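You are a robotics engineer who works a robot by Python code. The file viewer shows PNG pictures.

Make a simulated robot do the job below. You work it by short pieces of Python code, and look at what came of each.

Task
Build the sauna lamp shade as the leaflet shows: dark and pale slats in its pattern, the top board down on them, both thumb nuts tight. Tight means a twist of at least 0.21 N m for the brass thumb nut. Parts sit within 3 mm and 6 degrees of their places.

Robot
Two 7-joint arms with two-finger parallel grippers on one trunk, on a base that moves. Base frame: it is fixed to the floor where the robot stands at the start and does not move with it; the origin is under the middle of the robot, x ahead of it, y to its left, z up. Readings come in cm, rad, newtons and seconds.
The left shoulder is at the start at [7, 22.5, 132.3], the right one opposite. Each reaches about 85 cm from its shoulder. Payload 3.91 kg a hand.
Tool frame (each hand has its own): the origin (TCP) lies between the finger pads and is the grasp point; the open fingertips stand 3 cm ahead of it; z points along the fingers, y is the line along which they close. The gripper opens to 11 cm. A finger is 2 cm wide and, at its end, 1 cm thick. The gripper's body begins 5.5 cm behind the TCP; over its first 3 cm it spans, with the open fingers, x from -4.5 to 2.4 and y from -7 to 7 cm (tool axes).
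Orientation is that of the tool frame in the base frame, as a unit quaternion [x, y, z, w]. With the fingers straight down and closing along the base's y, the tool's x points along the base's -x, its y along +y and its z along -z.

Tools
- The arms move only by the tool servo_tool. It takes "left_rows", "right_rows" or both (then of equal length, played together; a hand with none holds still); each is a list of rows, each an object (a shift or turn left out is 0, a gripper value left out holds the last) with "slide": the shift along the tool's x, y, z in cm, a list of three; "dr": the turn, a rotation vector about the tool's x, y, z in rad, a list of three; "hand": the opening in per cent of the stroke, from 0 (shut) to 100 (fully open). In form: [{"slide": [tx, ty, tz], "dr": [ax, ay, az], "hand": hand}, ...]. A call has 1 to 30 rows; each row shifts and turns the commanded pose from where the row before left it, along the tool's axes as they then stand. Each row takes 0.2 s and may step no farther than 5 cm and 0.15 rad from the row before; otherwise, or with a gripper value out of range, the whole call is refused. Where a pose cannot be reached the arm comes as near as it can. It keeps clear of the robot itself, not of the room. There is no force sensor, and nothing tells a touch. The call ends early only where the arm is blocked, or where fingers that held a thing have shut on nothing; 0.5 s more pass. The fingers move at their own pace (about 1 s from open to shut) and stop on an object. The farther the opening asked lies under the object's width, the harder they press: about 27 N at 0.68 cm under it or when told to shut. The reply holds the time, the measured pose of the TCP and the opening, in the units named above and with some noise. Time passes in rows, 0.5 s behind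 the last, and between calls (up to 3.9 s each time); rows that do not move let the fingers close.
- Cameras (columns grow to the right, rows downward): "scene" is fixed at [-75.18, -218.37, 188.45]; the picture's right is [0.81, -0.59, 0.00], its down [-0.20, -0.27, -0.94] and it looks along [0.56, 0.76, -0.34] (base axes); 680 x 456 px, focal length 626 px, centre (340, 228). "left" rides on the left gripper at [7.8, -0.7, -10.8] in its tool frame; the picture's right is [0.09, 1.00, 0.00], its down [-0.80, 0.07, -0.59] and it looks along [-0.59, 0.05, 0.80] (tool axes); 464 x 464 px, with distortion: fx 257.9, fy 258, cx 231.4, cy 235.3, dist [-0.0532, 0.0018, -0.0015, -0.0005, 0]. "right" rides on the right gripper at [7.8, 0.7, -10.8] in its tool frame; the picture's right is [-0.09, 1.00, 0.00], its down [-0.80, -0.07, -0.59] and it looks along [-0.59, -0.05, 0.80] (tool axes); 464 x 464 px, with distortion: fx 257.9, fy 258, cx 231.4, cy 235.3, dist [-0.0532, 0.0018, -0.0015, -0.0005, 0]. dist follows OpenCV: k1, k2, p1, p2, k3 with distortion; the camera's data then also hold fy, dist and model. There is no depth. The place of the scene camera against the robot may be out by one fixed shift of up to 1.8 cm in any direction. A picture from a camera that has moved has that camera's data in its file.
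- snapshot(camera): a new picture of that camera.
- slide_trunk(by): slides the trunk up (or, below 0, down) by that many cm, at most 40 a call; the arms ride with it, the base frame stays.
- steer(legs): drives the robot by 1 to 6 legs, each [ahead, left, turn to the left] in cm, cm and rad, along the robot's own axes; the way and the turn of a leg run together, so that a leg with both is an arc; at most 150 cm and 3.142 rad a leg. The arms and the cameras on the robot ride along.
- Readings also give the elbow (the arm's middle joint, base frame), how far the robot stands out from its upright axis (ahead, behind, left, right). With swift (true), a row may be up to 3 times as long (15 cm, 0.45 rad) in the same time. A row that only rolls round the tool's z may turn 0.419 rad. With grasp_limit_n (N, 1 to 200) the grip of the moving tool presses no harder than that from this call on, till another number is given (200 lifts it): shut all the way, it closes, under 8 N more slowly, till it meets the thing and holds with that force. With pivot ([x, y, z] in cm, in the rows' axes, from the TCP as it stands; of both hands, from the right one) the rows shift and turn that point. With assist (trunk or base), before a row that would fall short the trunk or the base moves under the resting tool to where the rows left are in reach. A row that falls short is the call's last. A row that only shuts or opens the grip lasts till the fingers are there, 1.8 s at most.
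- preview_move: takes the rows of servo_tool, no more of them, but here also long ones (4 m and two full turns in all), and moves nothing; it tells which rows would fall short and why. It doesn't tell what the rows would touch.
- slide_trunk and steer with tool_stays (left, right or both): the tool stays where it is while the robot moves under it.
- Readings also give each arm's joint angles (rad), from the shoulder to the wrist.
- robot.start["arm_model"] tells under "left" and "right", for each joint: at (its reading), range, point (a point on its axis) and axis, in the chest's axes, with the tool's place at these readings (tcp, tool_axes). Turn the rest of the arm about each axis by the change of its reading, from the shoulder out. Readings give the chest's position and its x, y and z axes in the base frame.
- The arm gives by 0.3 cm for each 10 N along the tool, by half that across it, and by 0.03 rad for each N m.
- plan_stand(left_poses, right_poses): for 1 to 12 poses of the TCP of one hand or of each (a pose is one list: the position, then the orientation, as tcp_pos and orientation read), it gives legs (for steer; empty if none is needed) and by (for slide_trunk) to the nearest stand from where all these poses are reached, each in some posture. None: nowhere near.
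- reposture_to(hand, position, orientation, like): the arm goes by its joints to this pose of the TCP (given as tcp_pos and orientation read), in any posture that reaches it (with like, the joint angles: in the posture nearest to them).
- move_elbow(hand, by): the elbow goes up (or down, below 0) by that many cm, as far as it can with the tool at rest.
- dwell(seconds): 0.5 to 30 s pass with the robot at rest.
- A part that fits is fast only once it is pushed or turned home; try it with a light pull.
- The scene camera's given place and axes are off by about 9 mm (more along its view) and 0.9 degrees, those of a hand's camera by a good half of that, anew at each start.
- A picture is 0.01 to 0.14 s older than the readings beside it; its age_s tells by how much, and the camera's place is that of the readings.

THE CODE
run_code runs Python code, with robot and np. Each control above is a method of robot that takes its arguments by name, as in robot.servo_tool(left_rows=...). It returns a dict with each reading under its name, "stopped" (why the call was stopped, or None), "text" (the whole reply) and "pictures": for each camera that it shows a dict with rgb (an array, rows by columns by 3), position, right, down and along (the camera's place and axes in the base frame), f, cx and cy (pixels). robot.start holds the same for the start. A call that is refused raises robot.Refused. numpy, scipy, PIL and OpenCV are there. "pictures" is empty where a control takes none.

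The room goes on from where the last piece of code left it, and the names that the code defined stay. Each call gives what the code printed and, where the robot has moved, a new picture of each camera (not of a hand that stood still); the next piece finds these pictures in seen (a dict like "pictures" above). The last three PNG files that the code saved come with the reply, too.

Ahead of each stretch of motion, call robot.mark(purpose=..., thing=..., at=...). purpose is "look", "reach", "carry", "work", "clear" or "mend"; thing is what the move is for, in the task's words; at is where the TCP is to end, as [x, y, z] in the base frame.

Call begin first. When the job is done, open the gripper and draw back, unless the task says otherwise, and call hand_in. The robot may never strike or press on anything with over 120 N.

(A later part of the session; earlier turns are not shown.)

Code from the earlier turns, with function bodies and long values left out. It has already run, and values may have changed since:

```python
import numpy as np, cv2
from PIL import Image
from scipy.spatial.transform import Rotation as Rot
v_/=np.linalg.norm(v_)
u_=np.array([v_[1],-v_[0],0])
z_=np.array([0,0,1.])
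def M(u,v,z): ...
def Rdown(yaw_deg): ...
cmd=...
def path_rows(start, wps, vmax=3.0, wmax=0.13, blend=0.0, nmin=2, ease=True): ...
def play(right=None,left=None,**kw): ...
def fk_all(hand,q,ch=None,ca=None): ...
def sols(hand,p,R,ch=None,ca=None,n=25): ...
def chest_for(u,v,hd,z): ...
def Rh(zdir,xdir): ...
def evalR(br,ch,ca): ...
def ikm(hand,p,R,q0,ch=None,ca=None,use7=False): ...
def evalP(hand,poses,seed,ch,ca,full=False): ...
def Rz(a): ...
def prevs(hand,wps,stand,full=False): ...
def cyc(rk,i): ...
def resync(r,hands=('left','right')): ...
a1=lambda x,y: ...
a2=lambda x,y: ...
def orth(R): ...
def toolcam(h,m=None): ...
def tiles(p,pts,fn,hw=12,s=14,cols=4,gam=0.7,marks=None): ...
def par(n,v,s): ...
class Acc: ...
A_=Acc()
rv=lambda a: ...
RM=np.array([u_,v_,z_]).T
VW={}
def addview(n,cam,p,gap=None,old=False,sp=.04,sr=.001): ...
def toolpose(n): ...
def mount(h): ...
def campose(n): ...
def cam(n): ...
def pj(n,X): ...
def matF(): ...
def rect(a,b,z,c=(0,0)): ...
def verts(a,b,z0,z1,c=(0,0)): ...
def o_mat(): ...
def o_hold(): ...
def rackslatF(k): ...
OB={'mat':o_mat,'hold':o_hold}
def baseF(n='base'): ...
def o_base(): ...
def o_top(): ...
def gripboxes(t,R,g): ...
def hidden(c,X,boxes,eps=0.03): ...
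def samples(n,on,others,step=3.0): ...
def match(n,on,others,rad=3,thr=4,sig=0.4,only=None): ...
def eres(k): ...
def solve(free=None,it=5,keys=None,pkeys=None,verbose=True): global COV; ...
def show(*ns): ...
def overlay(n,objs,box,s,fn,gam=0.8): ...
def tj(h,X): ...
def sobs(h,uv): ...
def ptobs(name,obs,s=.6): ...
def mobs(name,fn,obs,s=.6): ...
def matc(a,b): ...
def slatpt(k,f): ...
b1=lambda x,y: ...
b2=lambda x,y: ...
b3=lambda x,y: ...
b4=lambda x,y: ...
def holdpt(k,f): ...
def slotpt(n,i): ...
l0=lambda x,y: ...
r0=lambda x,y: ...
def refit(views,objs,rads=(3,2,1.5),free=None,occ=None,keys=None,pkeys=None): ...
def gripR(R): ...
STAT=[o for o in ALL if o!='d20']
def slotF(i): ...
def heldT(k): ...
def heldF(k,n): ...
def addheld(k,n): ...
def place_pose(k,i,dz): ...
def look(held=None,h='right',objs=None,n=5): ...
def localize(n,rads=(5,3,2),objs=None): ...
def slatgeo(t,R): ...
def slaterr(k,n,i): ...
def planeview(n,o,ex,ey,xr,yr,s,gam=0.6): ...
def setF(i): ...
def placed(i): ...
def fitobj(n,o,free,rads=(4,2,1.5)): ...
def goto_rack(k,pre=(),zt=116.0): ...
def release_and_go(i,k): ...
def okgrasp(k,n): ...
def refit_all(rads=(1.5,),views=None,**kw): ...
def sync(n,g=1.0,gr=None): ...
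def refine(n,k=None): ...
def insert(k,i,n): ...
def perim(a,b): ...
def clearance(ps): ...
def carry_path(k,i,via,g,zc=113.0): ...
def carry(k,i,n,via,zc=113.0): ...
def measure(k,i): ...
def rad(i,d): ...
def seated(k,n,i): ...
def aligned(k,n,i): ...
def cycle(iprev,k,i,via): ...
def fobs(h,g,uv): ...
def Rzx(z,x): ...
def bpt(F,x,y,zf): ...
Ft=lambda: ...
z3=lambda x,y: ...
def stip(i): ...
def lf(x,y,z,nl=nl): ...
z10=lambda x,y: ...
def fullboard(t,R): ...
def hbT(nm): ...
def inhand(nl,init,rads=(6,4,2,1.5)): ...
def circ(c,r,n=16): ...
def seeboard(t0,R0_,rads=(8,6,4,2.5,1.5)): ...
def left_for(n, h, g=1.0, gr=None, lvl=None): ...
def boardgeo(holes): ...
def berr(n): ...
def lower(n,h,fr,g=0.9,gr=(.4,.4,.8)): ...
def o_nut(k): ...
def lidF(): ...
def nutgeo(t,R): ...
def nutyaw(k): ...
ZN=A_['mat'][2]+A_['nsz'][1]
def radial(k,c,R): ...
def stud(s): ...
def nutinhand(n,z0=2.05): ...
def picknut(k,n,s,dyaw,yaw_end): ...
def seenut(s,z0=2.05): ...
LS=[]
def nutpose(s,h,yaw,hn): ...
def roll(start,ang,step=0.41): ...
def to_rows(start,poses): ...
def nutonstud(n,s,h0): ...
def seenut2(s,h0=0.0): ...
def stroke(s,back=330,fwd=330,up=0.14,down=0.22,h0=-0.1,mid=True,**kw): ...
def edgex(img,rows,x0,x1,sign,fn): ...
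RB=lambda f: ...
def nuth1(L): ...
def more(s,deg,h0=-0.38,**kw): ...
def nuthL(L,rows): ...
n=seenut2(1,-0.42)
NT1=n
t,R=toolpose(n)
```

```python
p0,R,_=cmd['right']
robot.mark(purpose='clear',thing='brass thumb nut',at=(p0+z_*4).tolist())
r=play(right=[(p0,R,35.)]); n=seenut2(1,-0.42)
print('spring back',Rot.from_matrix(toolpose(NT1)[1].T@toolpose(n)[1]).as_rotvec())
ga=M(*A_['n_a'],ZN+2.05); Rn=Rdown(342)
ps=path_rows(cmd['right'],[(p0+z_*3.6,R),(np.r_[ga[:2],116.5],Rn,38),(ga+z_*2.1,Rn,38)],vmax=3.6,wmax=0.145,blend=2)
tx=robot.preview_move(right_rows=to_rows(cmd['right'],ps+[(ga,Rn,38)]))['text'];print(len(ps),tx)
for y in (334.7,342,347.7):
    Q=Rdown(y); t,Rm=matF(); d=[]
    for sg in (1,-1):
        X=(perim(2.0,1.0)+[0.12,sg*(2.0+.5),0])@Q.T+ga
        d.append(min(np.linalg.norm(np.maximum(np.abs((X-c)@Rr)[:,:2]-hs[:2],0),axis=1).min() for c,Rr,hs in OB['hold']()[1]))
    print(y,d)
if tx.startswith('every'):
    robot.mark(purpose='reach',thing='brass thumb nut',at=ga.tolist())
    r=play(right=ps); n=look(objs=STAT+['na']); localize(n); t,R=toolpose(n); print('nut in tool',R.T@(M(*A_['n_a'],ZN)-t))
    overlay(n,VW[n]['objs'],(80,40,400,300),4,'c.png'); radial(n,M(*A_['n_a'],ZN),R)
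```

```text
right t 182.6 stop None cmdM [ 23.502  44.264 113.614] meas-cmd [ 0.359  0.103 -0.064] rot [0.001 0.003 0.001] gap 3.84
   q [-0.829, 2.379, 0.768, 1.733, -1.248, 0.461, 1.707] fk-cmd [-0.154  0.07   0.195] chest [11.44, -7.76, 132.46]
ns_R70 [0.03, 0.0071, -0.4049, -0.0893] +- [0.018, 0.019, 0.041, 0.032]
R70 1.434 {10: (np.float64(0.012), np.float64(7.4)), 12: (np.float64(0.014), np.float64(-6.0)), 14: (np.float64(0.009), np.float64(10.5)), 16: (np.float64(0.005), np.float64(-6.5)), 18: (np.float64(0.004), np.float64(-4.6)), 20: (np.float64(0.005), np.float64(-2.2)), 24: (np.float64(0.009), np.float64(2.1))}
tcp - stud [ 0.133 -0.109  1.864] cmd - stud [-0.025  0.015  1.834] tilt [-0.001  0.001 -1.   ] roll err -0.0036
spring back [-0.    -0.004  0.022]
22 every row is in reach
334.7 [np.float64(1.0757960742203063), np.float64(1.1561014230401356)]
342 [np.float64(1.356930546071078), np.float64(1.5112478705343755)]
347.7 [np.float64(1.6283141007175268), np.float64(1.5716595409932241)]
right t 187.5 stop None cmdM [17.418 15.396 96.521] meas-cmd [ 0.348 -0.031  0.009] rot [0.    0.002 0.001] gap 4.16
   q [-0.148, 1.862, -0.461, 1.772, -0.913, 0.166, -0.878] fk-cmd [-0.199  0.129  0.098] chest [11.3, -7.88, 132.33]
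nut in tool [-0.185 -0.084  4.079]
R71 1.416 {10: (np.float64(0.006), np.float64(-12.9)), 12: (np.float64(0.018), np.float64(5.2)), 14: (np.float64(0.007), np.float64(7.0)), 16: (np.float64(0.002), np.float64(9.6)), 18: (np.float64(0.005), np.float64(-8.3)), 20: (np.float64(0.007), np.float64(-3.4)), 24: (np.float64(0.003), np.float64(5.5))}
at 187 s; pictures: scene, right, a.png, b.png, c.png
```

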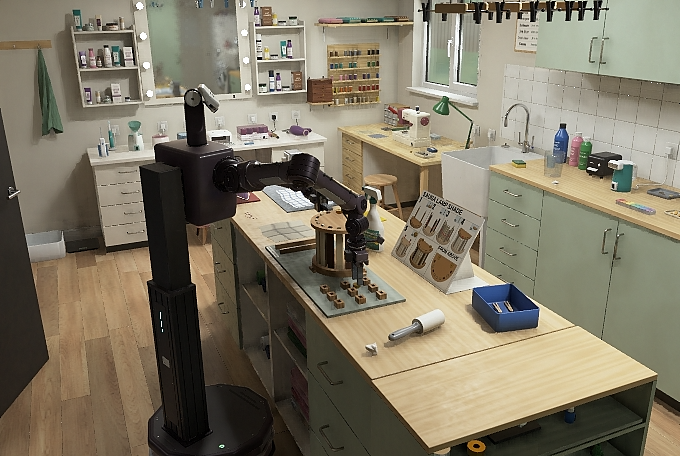

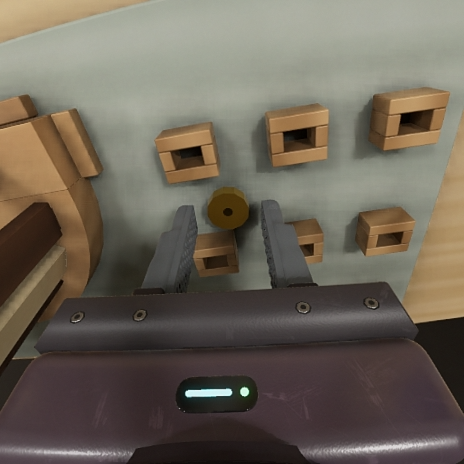

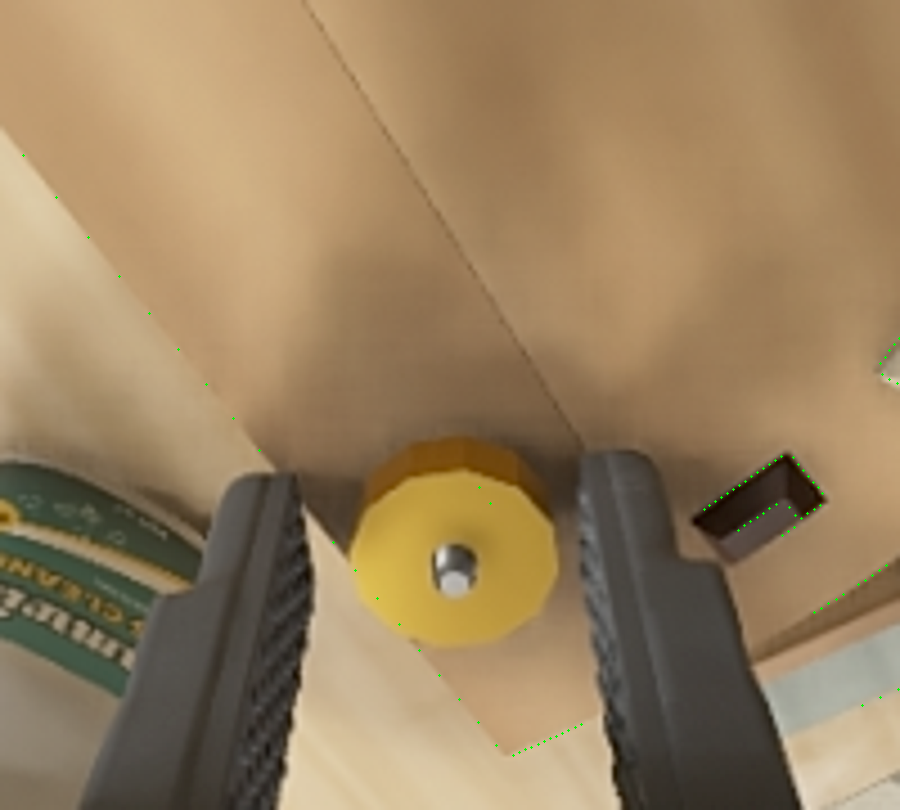

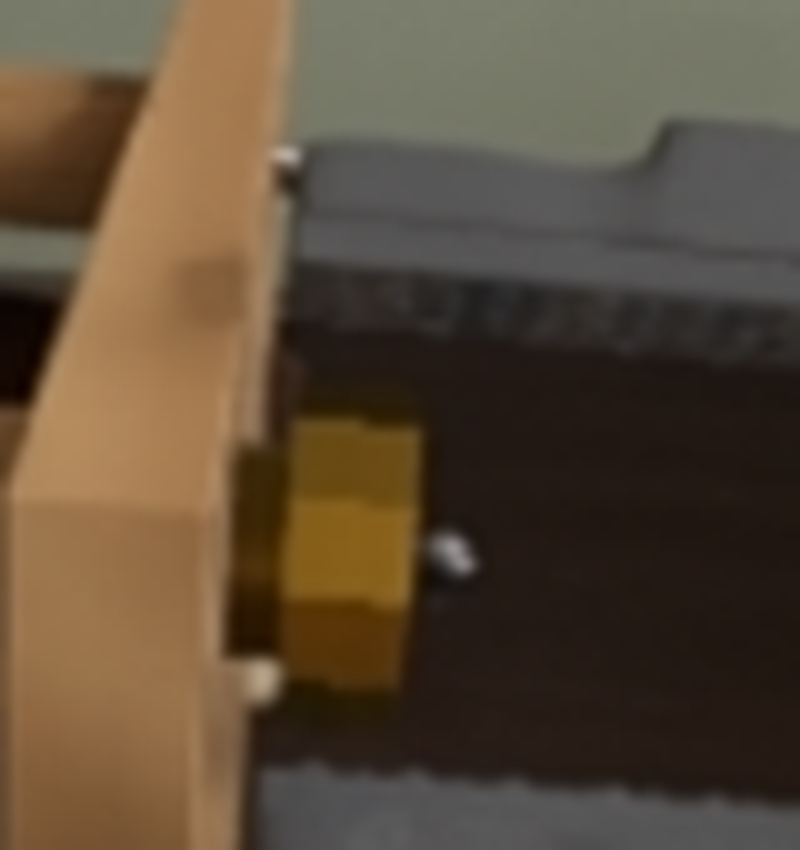

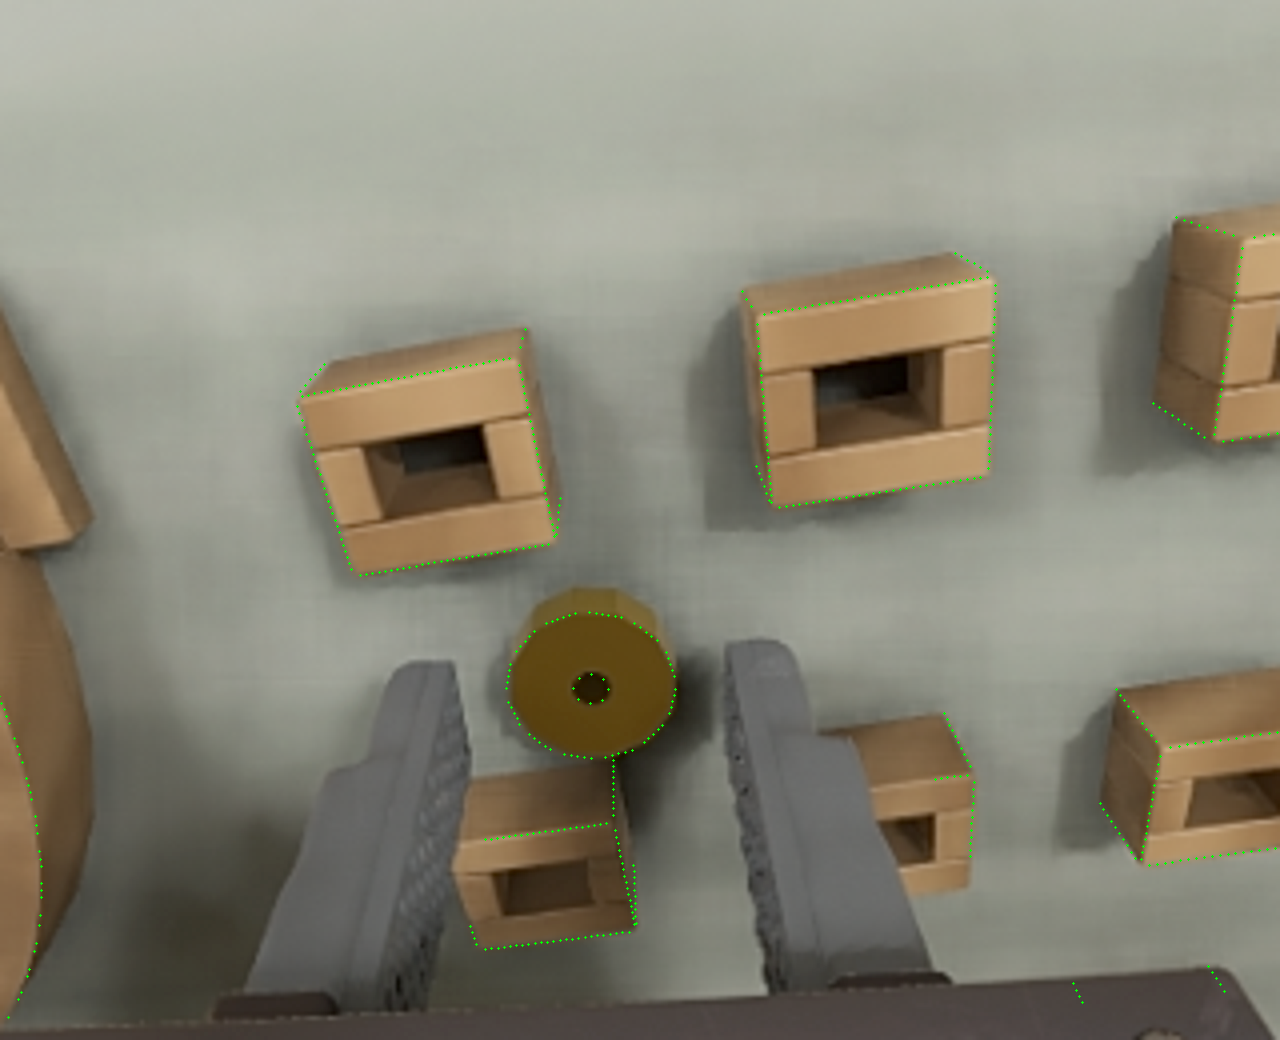

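```python
n=picknut('a',n,-1,336.5,470)
```

```text
true-cmd [ 0.175 -0.094 -0.071] rot(M) [-0.002 -0.     0.   ] true-meas [-0.173 -0.063 -0.08 ]
25 every row is in reach
right t 193.6 stop None cmdM [ 23.37  29.25 115.88] meas-cmd [0.19  0.058 0.02 ] rot [-0.004  0.001  0.001] gap 2.74
   q [-0.298, 2.393, 0.031, 1.84, -0.962, 0.642, -2.697] fk-cmd [-0.24   0.261  0.333] chest [11.5, -7.85, 132.38]
["right joints allow a turn about the tool's z of: [5.76, -0.349]"]
hn_R72 [-0.1084, -0.0138, 2.0543, 0.0361] +- [0.025, 0.009, 0.038, 0.036]
nut top - stud tip (mat axes) [ 0.086 -0.106  2.101] tcp - stud [ 0.037 -0.02   4.156] tilt [ 0.002  0.006 -1.   ]
at 194 s; pictures: scene, right, a.png, b.png
```

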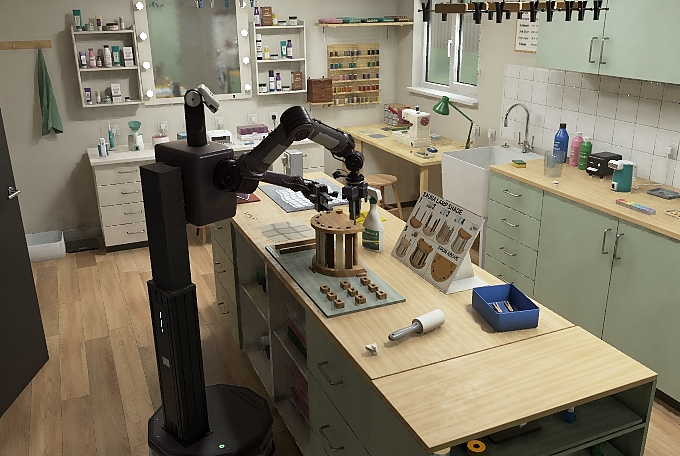

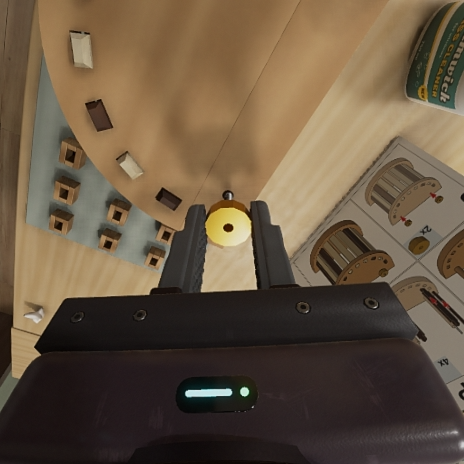

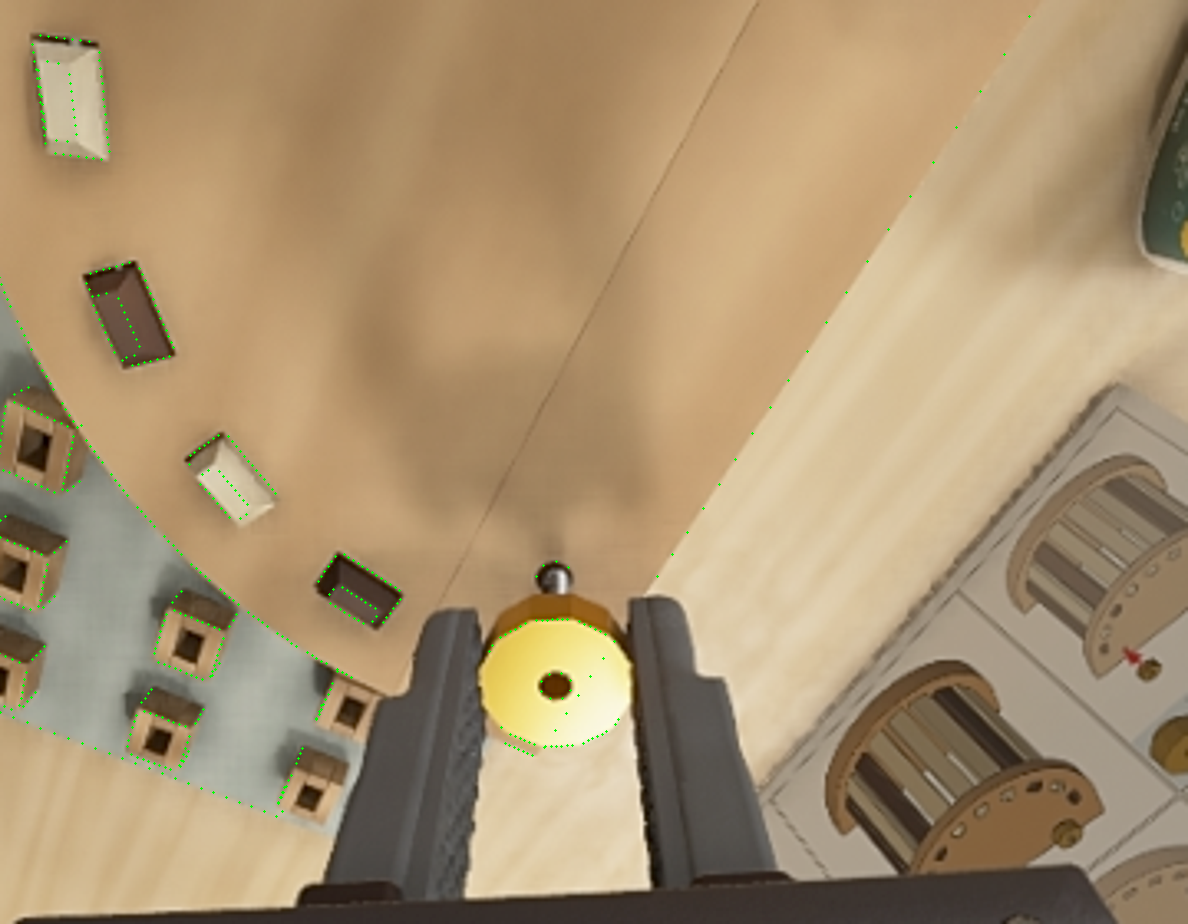

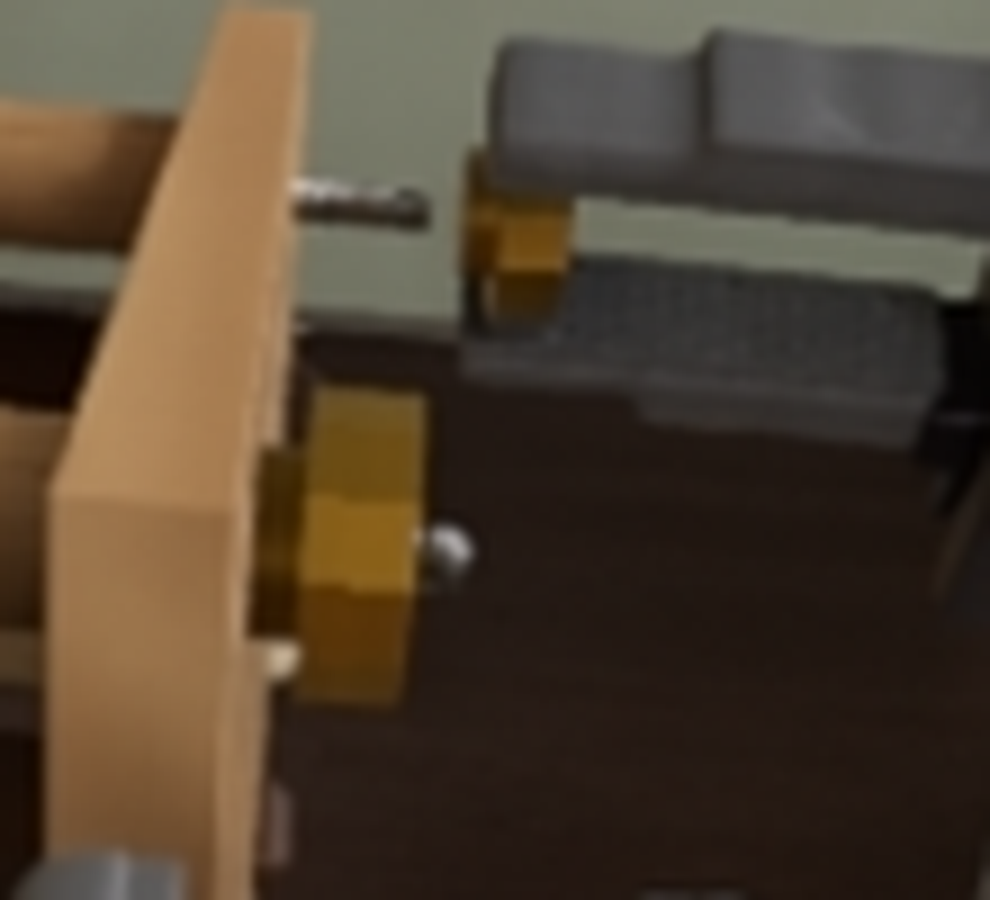

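```python
localize(n,rads=(2,1.5),objs=['lid']); t,R=toolpose(n); print(RM.T@(t+R@A_['hn_'+n][:3]-stud(-1)))
sync(n,1.0,0.0); hn=A_['hn_'+n][:3].copy()
p,R=nutpose(-1,-0.14,470,hn); p0=cmd['right'][0]; p[:2]=p0[:2]+0.85*(p-p0)[:2]
r=play(right=[(np.r_[p[:2],p0[2]+(p[2]-p0[2])*f],R,0.) for f in (.08,.2,.36,.58,.8,1)])
n=seenut(-1)
```

```text
[ 0.088 -0.083  2.114]
true-cmd [0.036 0.004 0.069] rot(M) [ 0.006 -0.003  0.001] true-meas [-0.154 -0.054  0.049]
right t 195.3 stop None cmdM [ 23.336  29.335 113.694] meas-cmd [0.112 0.112 0.096] rot [-0.003 -0.     0.001] gap 2.74
   q [-0.34, 2.372, 0.031, 1.85, -0.932, 0.595, -2.677] fk-cmd [-0.269  0.208  0.39 ] chest [11.5, -7.84, 132.38]
hn_R73 [-0.1021, -0.0113, 2.0512, 0.0373] +- [0.025, 0.01, 0.038, 0.036]
nut top - stud tip (mat axes) [ 0.02  -0.022  0.014] tcp - stud [-0.028  0.063  2.065] tilt [ 0.002  0.004 -1.   ]
at 195 s; pictures: scene, right, a.png, b.png
```

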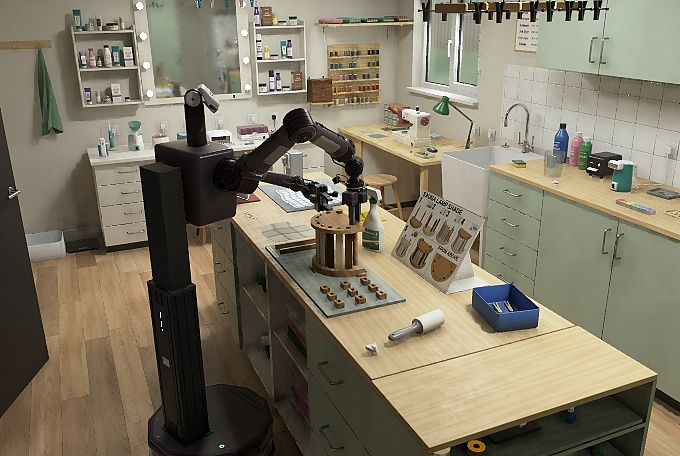

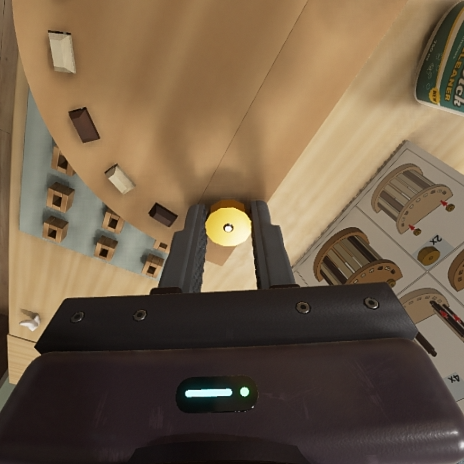

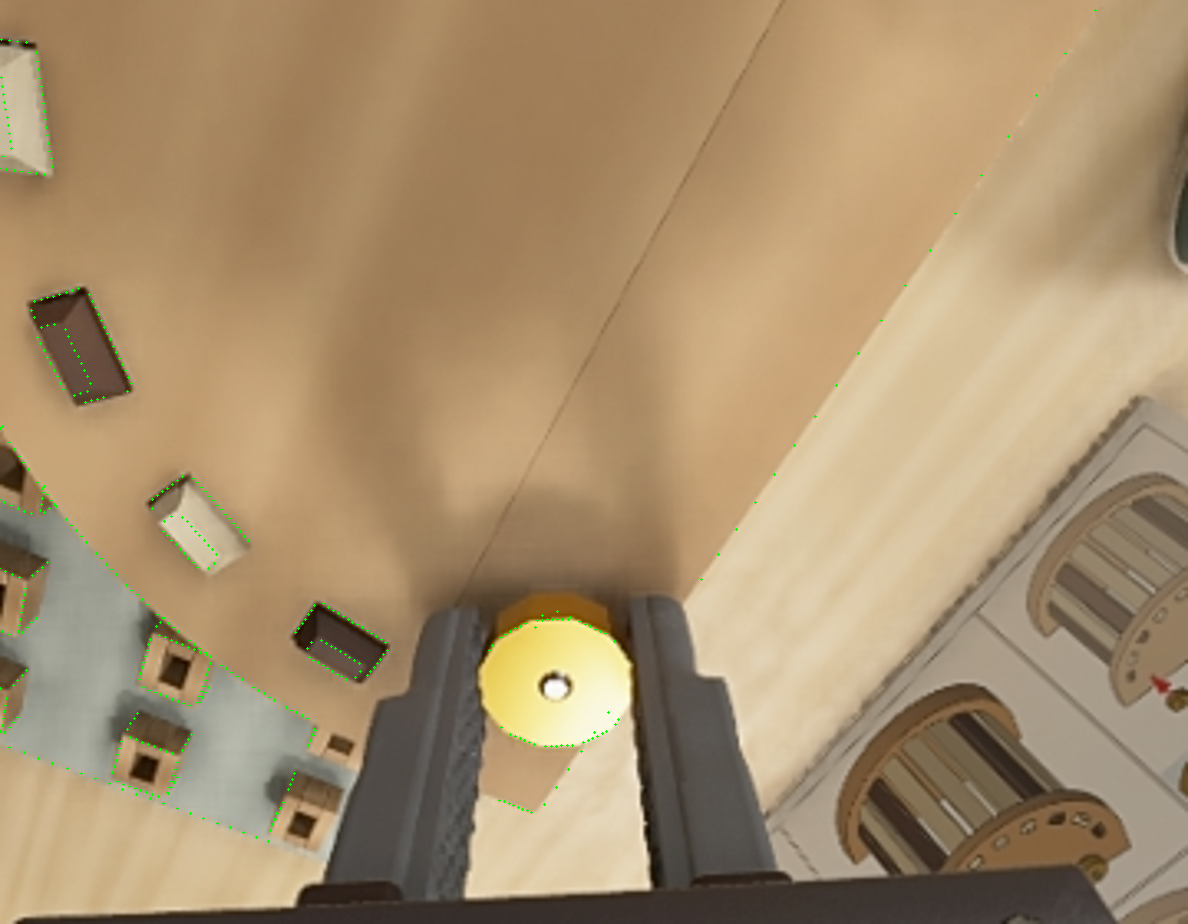

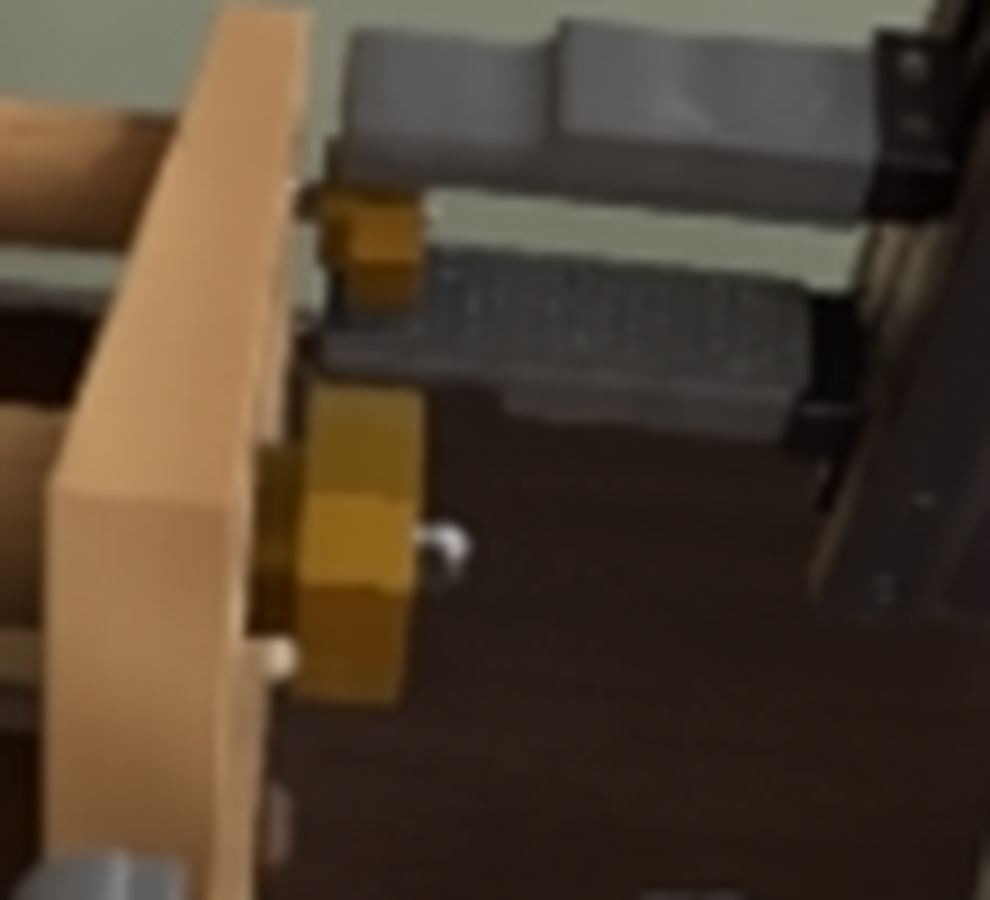

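```python
robot.mark(purpose='work',thing='brass thumb nut',at=(stud(-1)+z_*1.9).tolist())
p0,R,_=cmd['right']
ps=[(p0+u_*0.02-v_*0.05-z_*0.08,R@rv([0,0,0.14]),0.)]; ps+=roll(ps[-1],np.radians(322)-0.14,0.415)
tx=robot.preview_move(right_rows=to_rows(cmd['right'],ps))['text']; print(tx); assert tx.startswith('every')
r=play(right=ps,grasp_limit_n=20); n=seenut2(-1,-0.08)
if not r['stopped']: n=stroke(-1,up=0.16,down=0.2,h0=-0.17)
```

```text
every row is in reach
right t 198.6 stop None cmdM [ 23.356  29.285 113.614] meas-cmd [-0.044  0.174  0.096] rot [ 0.006 -0.002  0.003] gap 2.77
   q [-0.45, 2.133, 0.328, 1.794, -1.272, 0.438, 2.806] fk-cmd [-0.458  0.155  0.372] chest [11.32, -7.87, 132.48]
ns_R74 [0.0126, -0.0686, -0.1691, 0.0381] +- [0.025, 0.019, 0.045, 0.038]
R74 1.422 {10: (np.float64(0.005), np.float64(-2.8)), 12: (np.float64(0.016), np.float64(-2.6)), 14: (np.float64(0.006), np.float64(-10.8)), 16: (np.float64(0.01), np.float64(6.6)), 18: (np.float64(0.008), np.float64(8.0)), 20: (np.float64(0.024), np.float64(-0.3)), 24: (np.float64(0.014), np.float64(-7.3))}
tcp - stud [-0.058 -0.016  1.888] cmd - stud [-0.014  0.035  1.834] tilt [-0.004 -0.002 -1.   ] roll err -0.0105
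right t 202.8 stop None cmdM [ 23.356  29.285 113.774] meas-cmd [-0.033  0.033 -0.084] rot [-0.001 -0.002 -0.007] gap 3.86
   q [-0.335, 2.403, -0.003, 1.857, -0.885, 0.613, -2.808] fk-cmd [-0.416  0.178  0.154] chest [11.47, -7.81, 132.27]
right t 207.2 stop None cmdM [ 23.356  29.285 113.574] meas-cmd [-0.009 -0.034  0.116] rot [ 0.003 -0.005  0.001] gap 2.75
   q [-0.468, 2.098, 0.374, 1.789, -1.312, 0.412, 2.791] fk-cmd [-0.423  0.19   0.335] chest [11.37, -7.79, 132.35]
ns_R75 [0.0061, -0.0794, -0.273, 0.0204] +- [0.028, 0.019, 0.048, 0.04]
R75 1.424 {10: (np.float64(0.01), np.float64(-1.2)), 12: (np.float64(0.017), np.float64(-3.8)), 14: (np.float64(0.003), np.float64(-2.8)), 16: (np.float64(0.011), np.float64(10.3)), 18: (np.float64(0.016), np.float64(4.5)), 20: (np.float64(0.02), np.float64(-2.0)), 24: (np.float64(0.025), np.float64(-6.8))}
tcp - stud [-0.024 -0.039  1.839] cmd - stud [-0.014  0.035  1.794] tilt [-0.003 -0.002 -1.   ] roll err -0.011
at 207 s; pictures: scene, right, c.png, a.png, b.png
```

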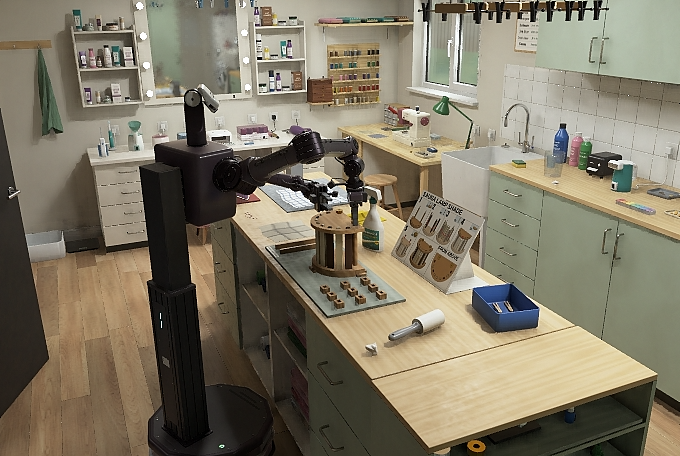

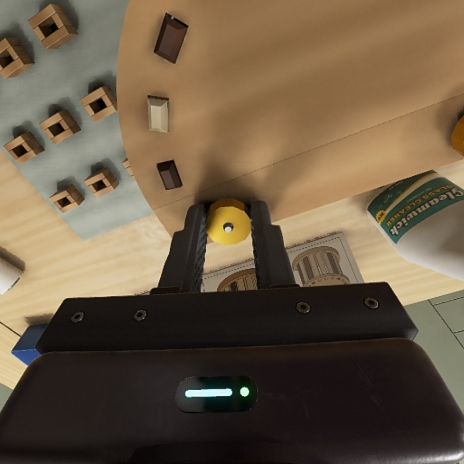

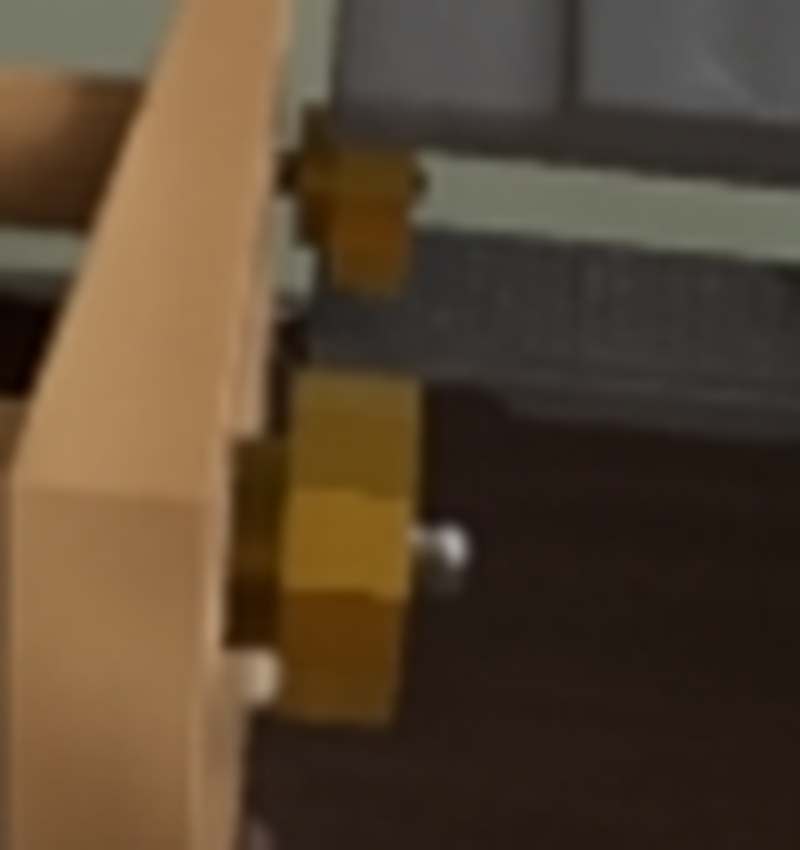

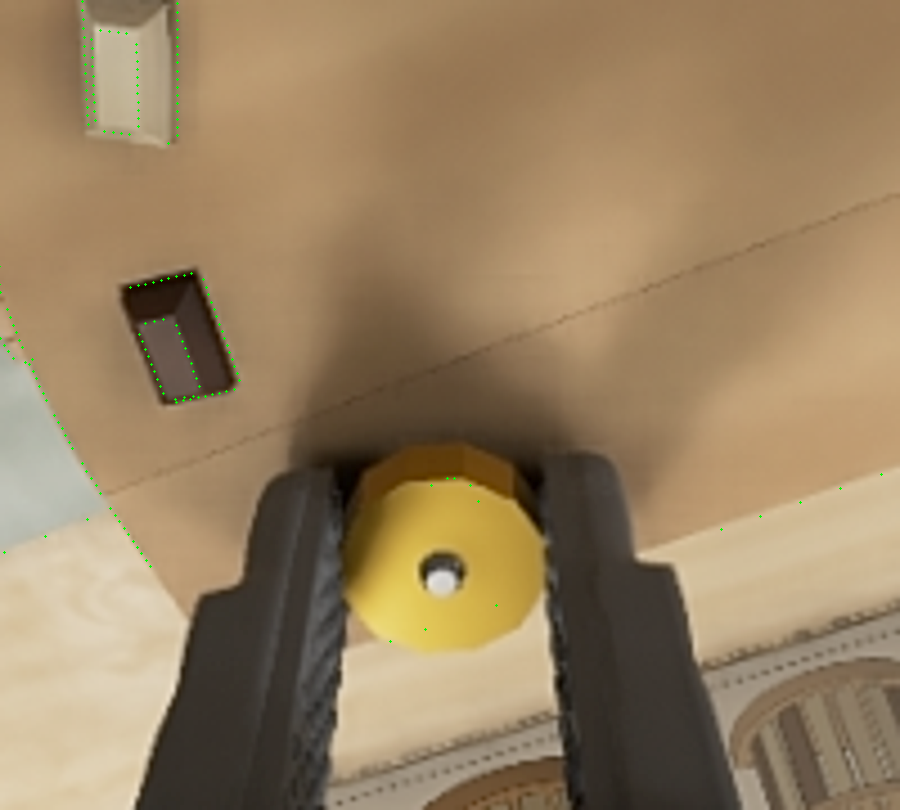

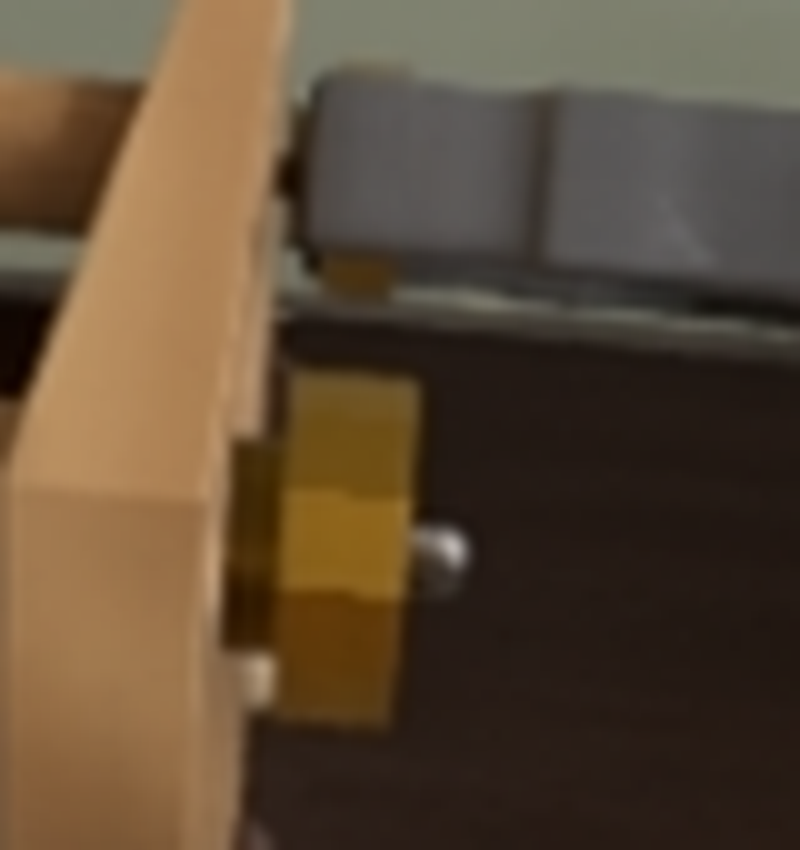

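```python
n=stroke(-1,up=0.18,down=0.16,h0=-0.35)
def nuth2(L): return (edgex(L,range(121,124),230,239,-1,RB)-edgex(L,range(95,107),218,228,-1,RB))*0.135
print([round(nuth2(L),3) for L in LS[-3:]])
```

```text
right t 211.1 stop None cmdM [ 23.356  29.285 113.754] meas-cmd [-0.02   0.158 -0.144] rot [-0.004  0.     0.   ] gap 3.85
   q [-0.34, 2.4, 0.002, 1.855, -0.887, 0.607, -2.801] fk-cmd [-0.346  0.399  0.35 ] chest [11.48, -7.62, 132.54]
right t 215.6 stop None cmdM [ 23.356  29.285 113.594] meas-cmd [-0.054 -0.013  0.036] rot [ 0.002 -0.001  0.003] gap 2.76
   q [-0.443, 2.128, 0.326, 1.794, -1.274, 0.438, 2.805] fk-cmd [-0.416  0.209  0.433] chest [11.36, -7.76, 132.38]
ns_R76 [0.0198, -0.066, -0.366, -0.0354] +- [0.025, 0.02, 0.047, 0.039]
R76 1.411 {10: (np.float64(0.036), np.float64(-8.1)), 12: (np.float64(0.014), np.float64(11.2)), 14: (np.float64(0.021), np.float64(0.7)), 16: (np.float64(0.01), np.float64(-11.2)), 18: (np.float64(0.007), np.float64(1.0)), 20: (np.float64(0.007), np.float64(-4.4)), 24: (np.float64(0.014), np.float64(-6.6))}
tcp - stud [-0.064 -0.019  1.847] cmd - stud [-0.014  0.035  1.814] tilt [-0.002  0.001 -1.   ] roll err 0.0001
[np.float64(1.612), np.float64(1.509), np.float64(1.422)]
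at 216 s; pictures: scene, c.png, a.png, b.png
```

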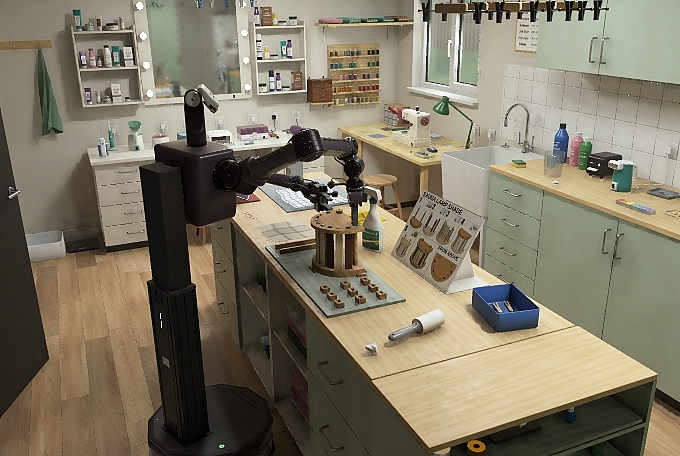

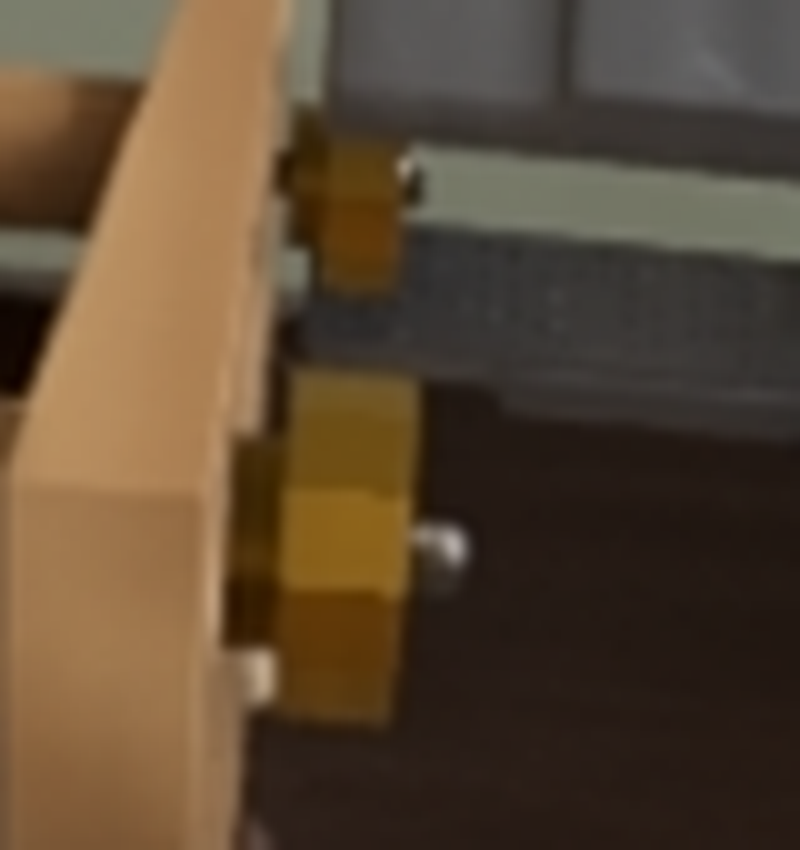

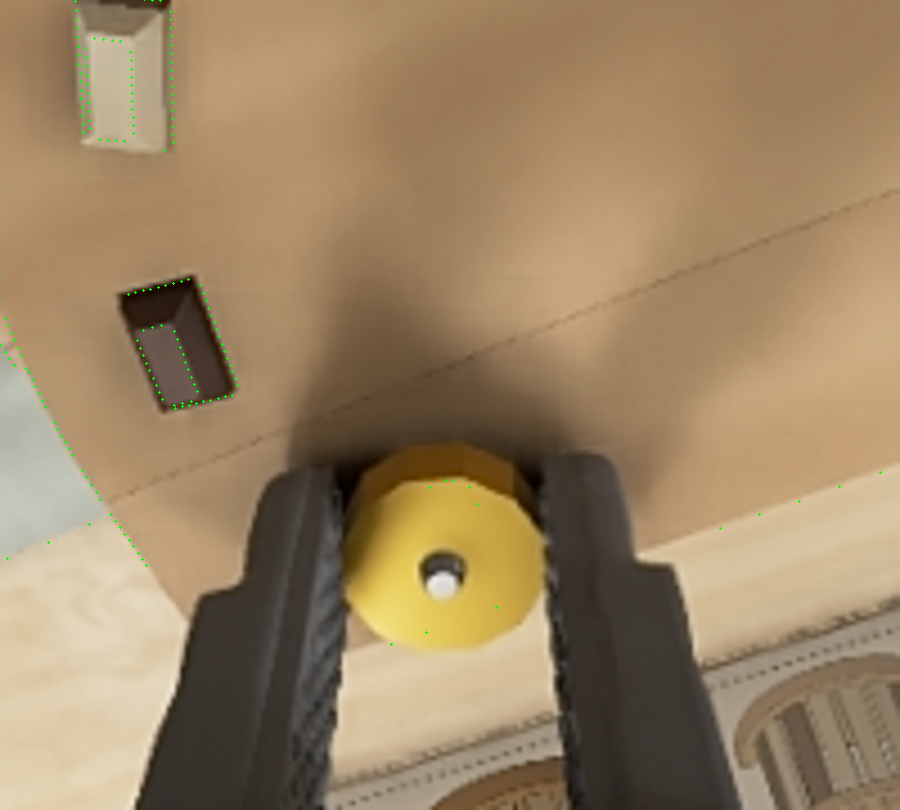

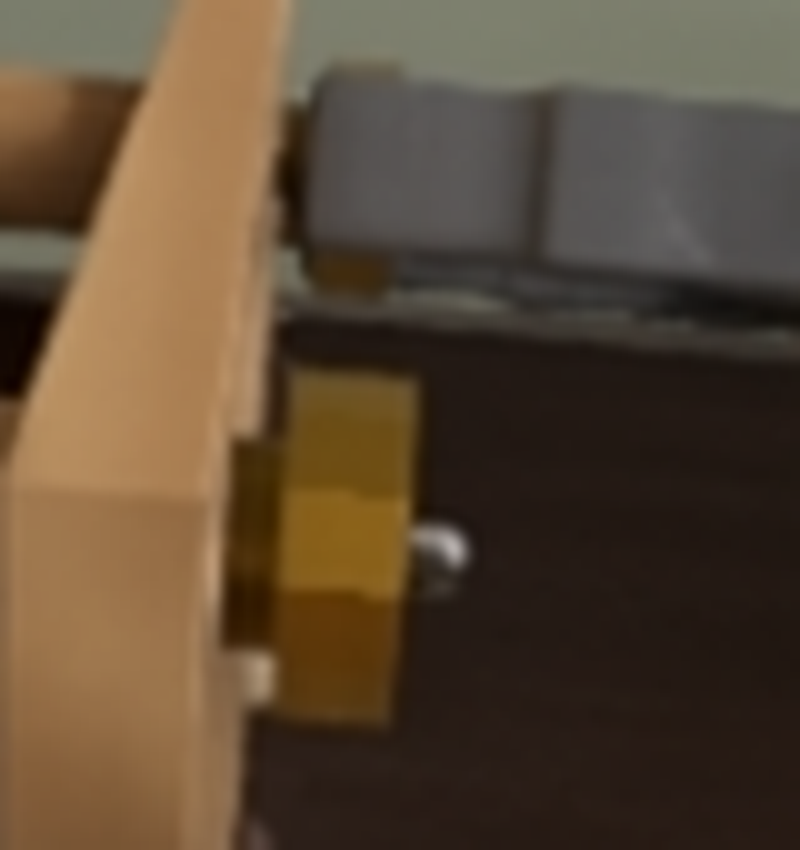

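```python
n=stroke(-1,fwd=315,up=0.17,down=0.14,h0=-0.43,step=0.36)
t,R=toolpose(n); Image.fromarray(planeview(n,stud(-1)+A_['ns_'+n][:3],R[:,1],R[:,0],(-2,2),(-2,2.6),130,0.6)).save('c.png')
print([round(nuth2(L),3) for L in LS[-3:]])
```

```text
right t 219.5 stop None cmdM [ 23.356  29.285 113.764] meas-cmd [-0.081 -0.029 -0.004] rot [-0.005 -0.004  0.   ] gap 3.86
   q [-0.33, 2.409, -0.009, 1.862, -0.873, 0.607, -2.796] fk-cmd [-0.443  0.381  0.426] chest [11.37, -7.62, 132.44]
right t 224.0 stop None cmdM [ 23.356  29.285 113.624] meas-cmd [-0.013  0.078  0.046] rot [0.002 0.002 0.009] gap 2.75
   q [-0.452, 2.122, 0.335, 1.792, -1.279, 0.435, 2.546] fk-cmd [-0.558  0.247  0.202] chest [11.26, -7.72, 132.32]
ns_R77 [0.0187, -0.0735, -0.4809, 0.0082] +- [0.028, 0.015, 0.046, 0.04]
R77 1.443 {10: (np.float64(0.009), np.float64(8.8)), 12: (np.float64(0.013), np.float64(-2.3)), 14: (np.float64(0.008), np.float64(6.4)), 16: (np.float64(0.013), np.float64(-2.2)), 18: (np.float64(0.018), np.float64(8.3)), 20: (np.float64(0.014), np.float64(-0.3)), 24: (np.float64(0.003), np.float64(7.0))}
tcp - stud [-0.097 -0.046  1.858] cmd - stud [-0.014  0.035  1.844] tilt [-0.005 -0.001 -1.   ] roll err -0.0043
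[np.float64(1.509), np.float64(1.422), np.float64(1.007)]
at 224 s; pictures: scene, right, a.png, b.png, c.png
```

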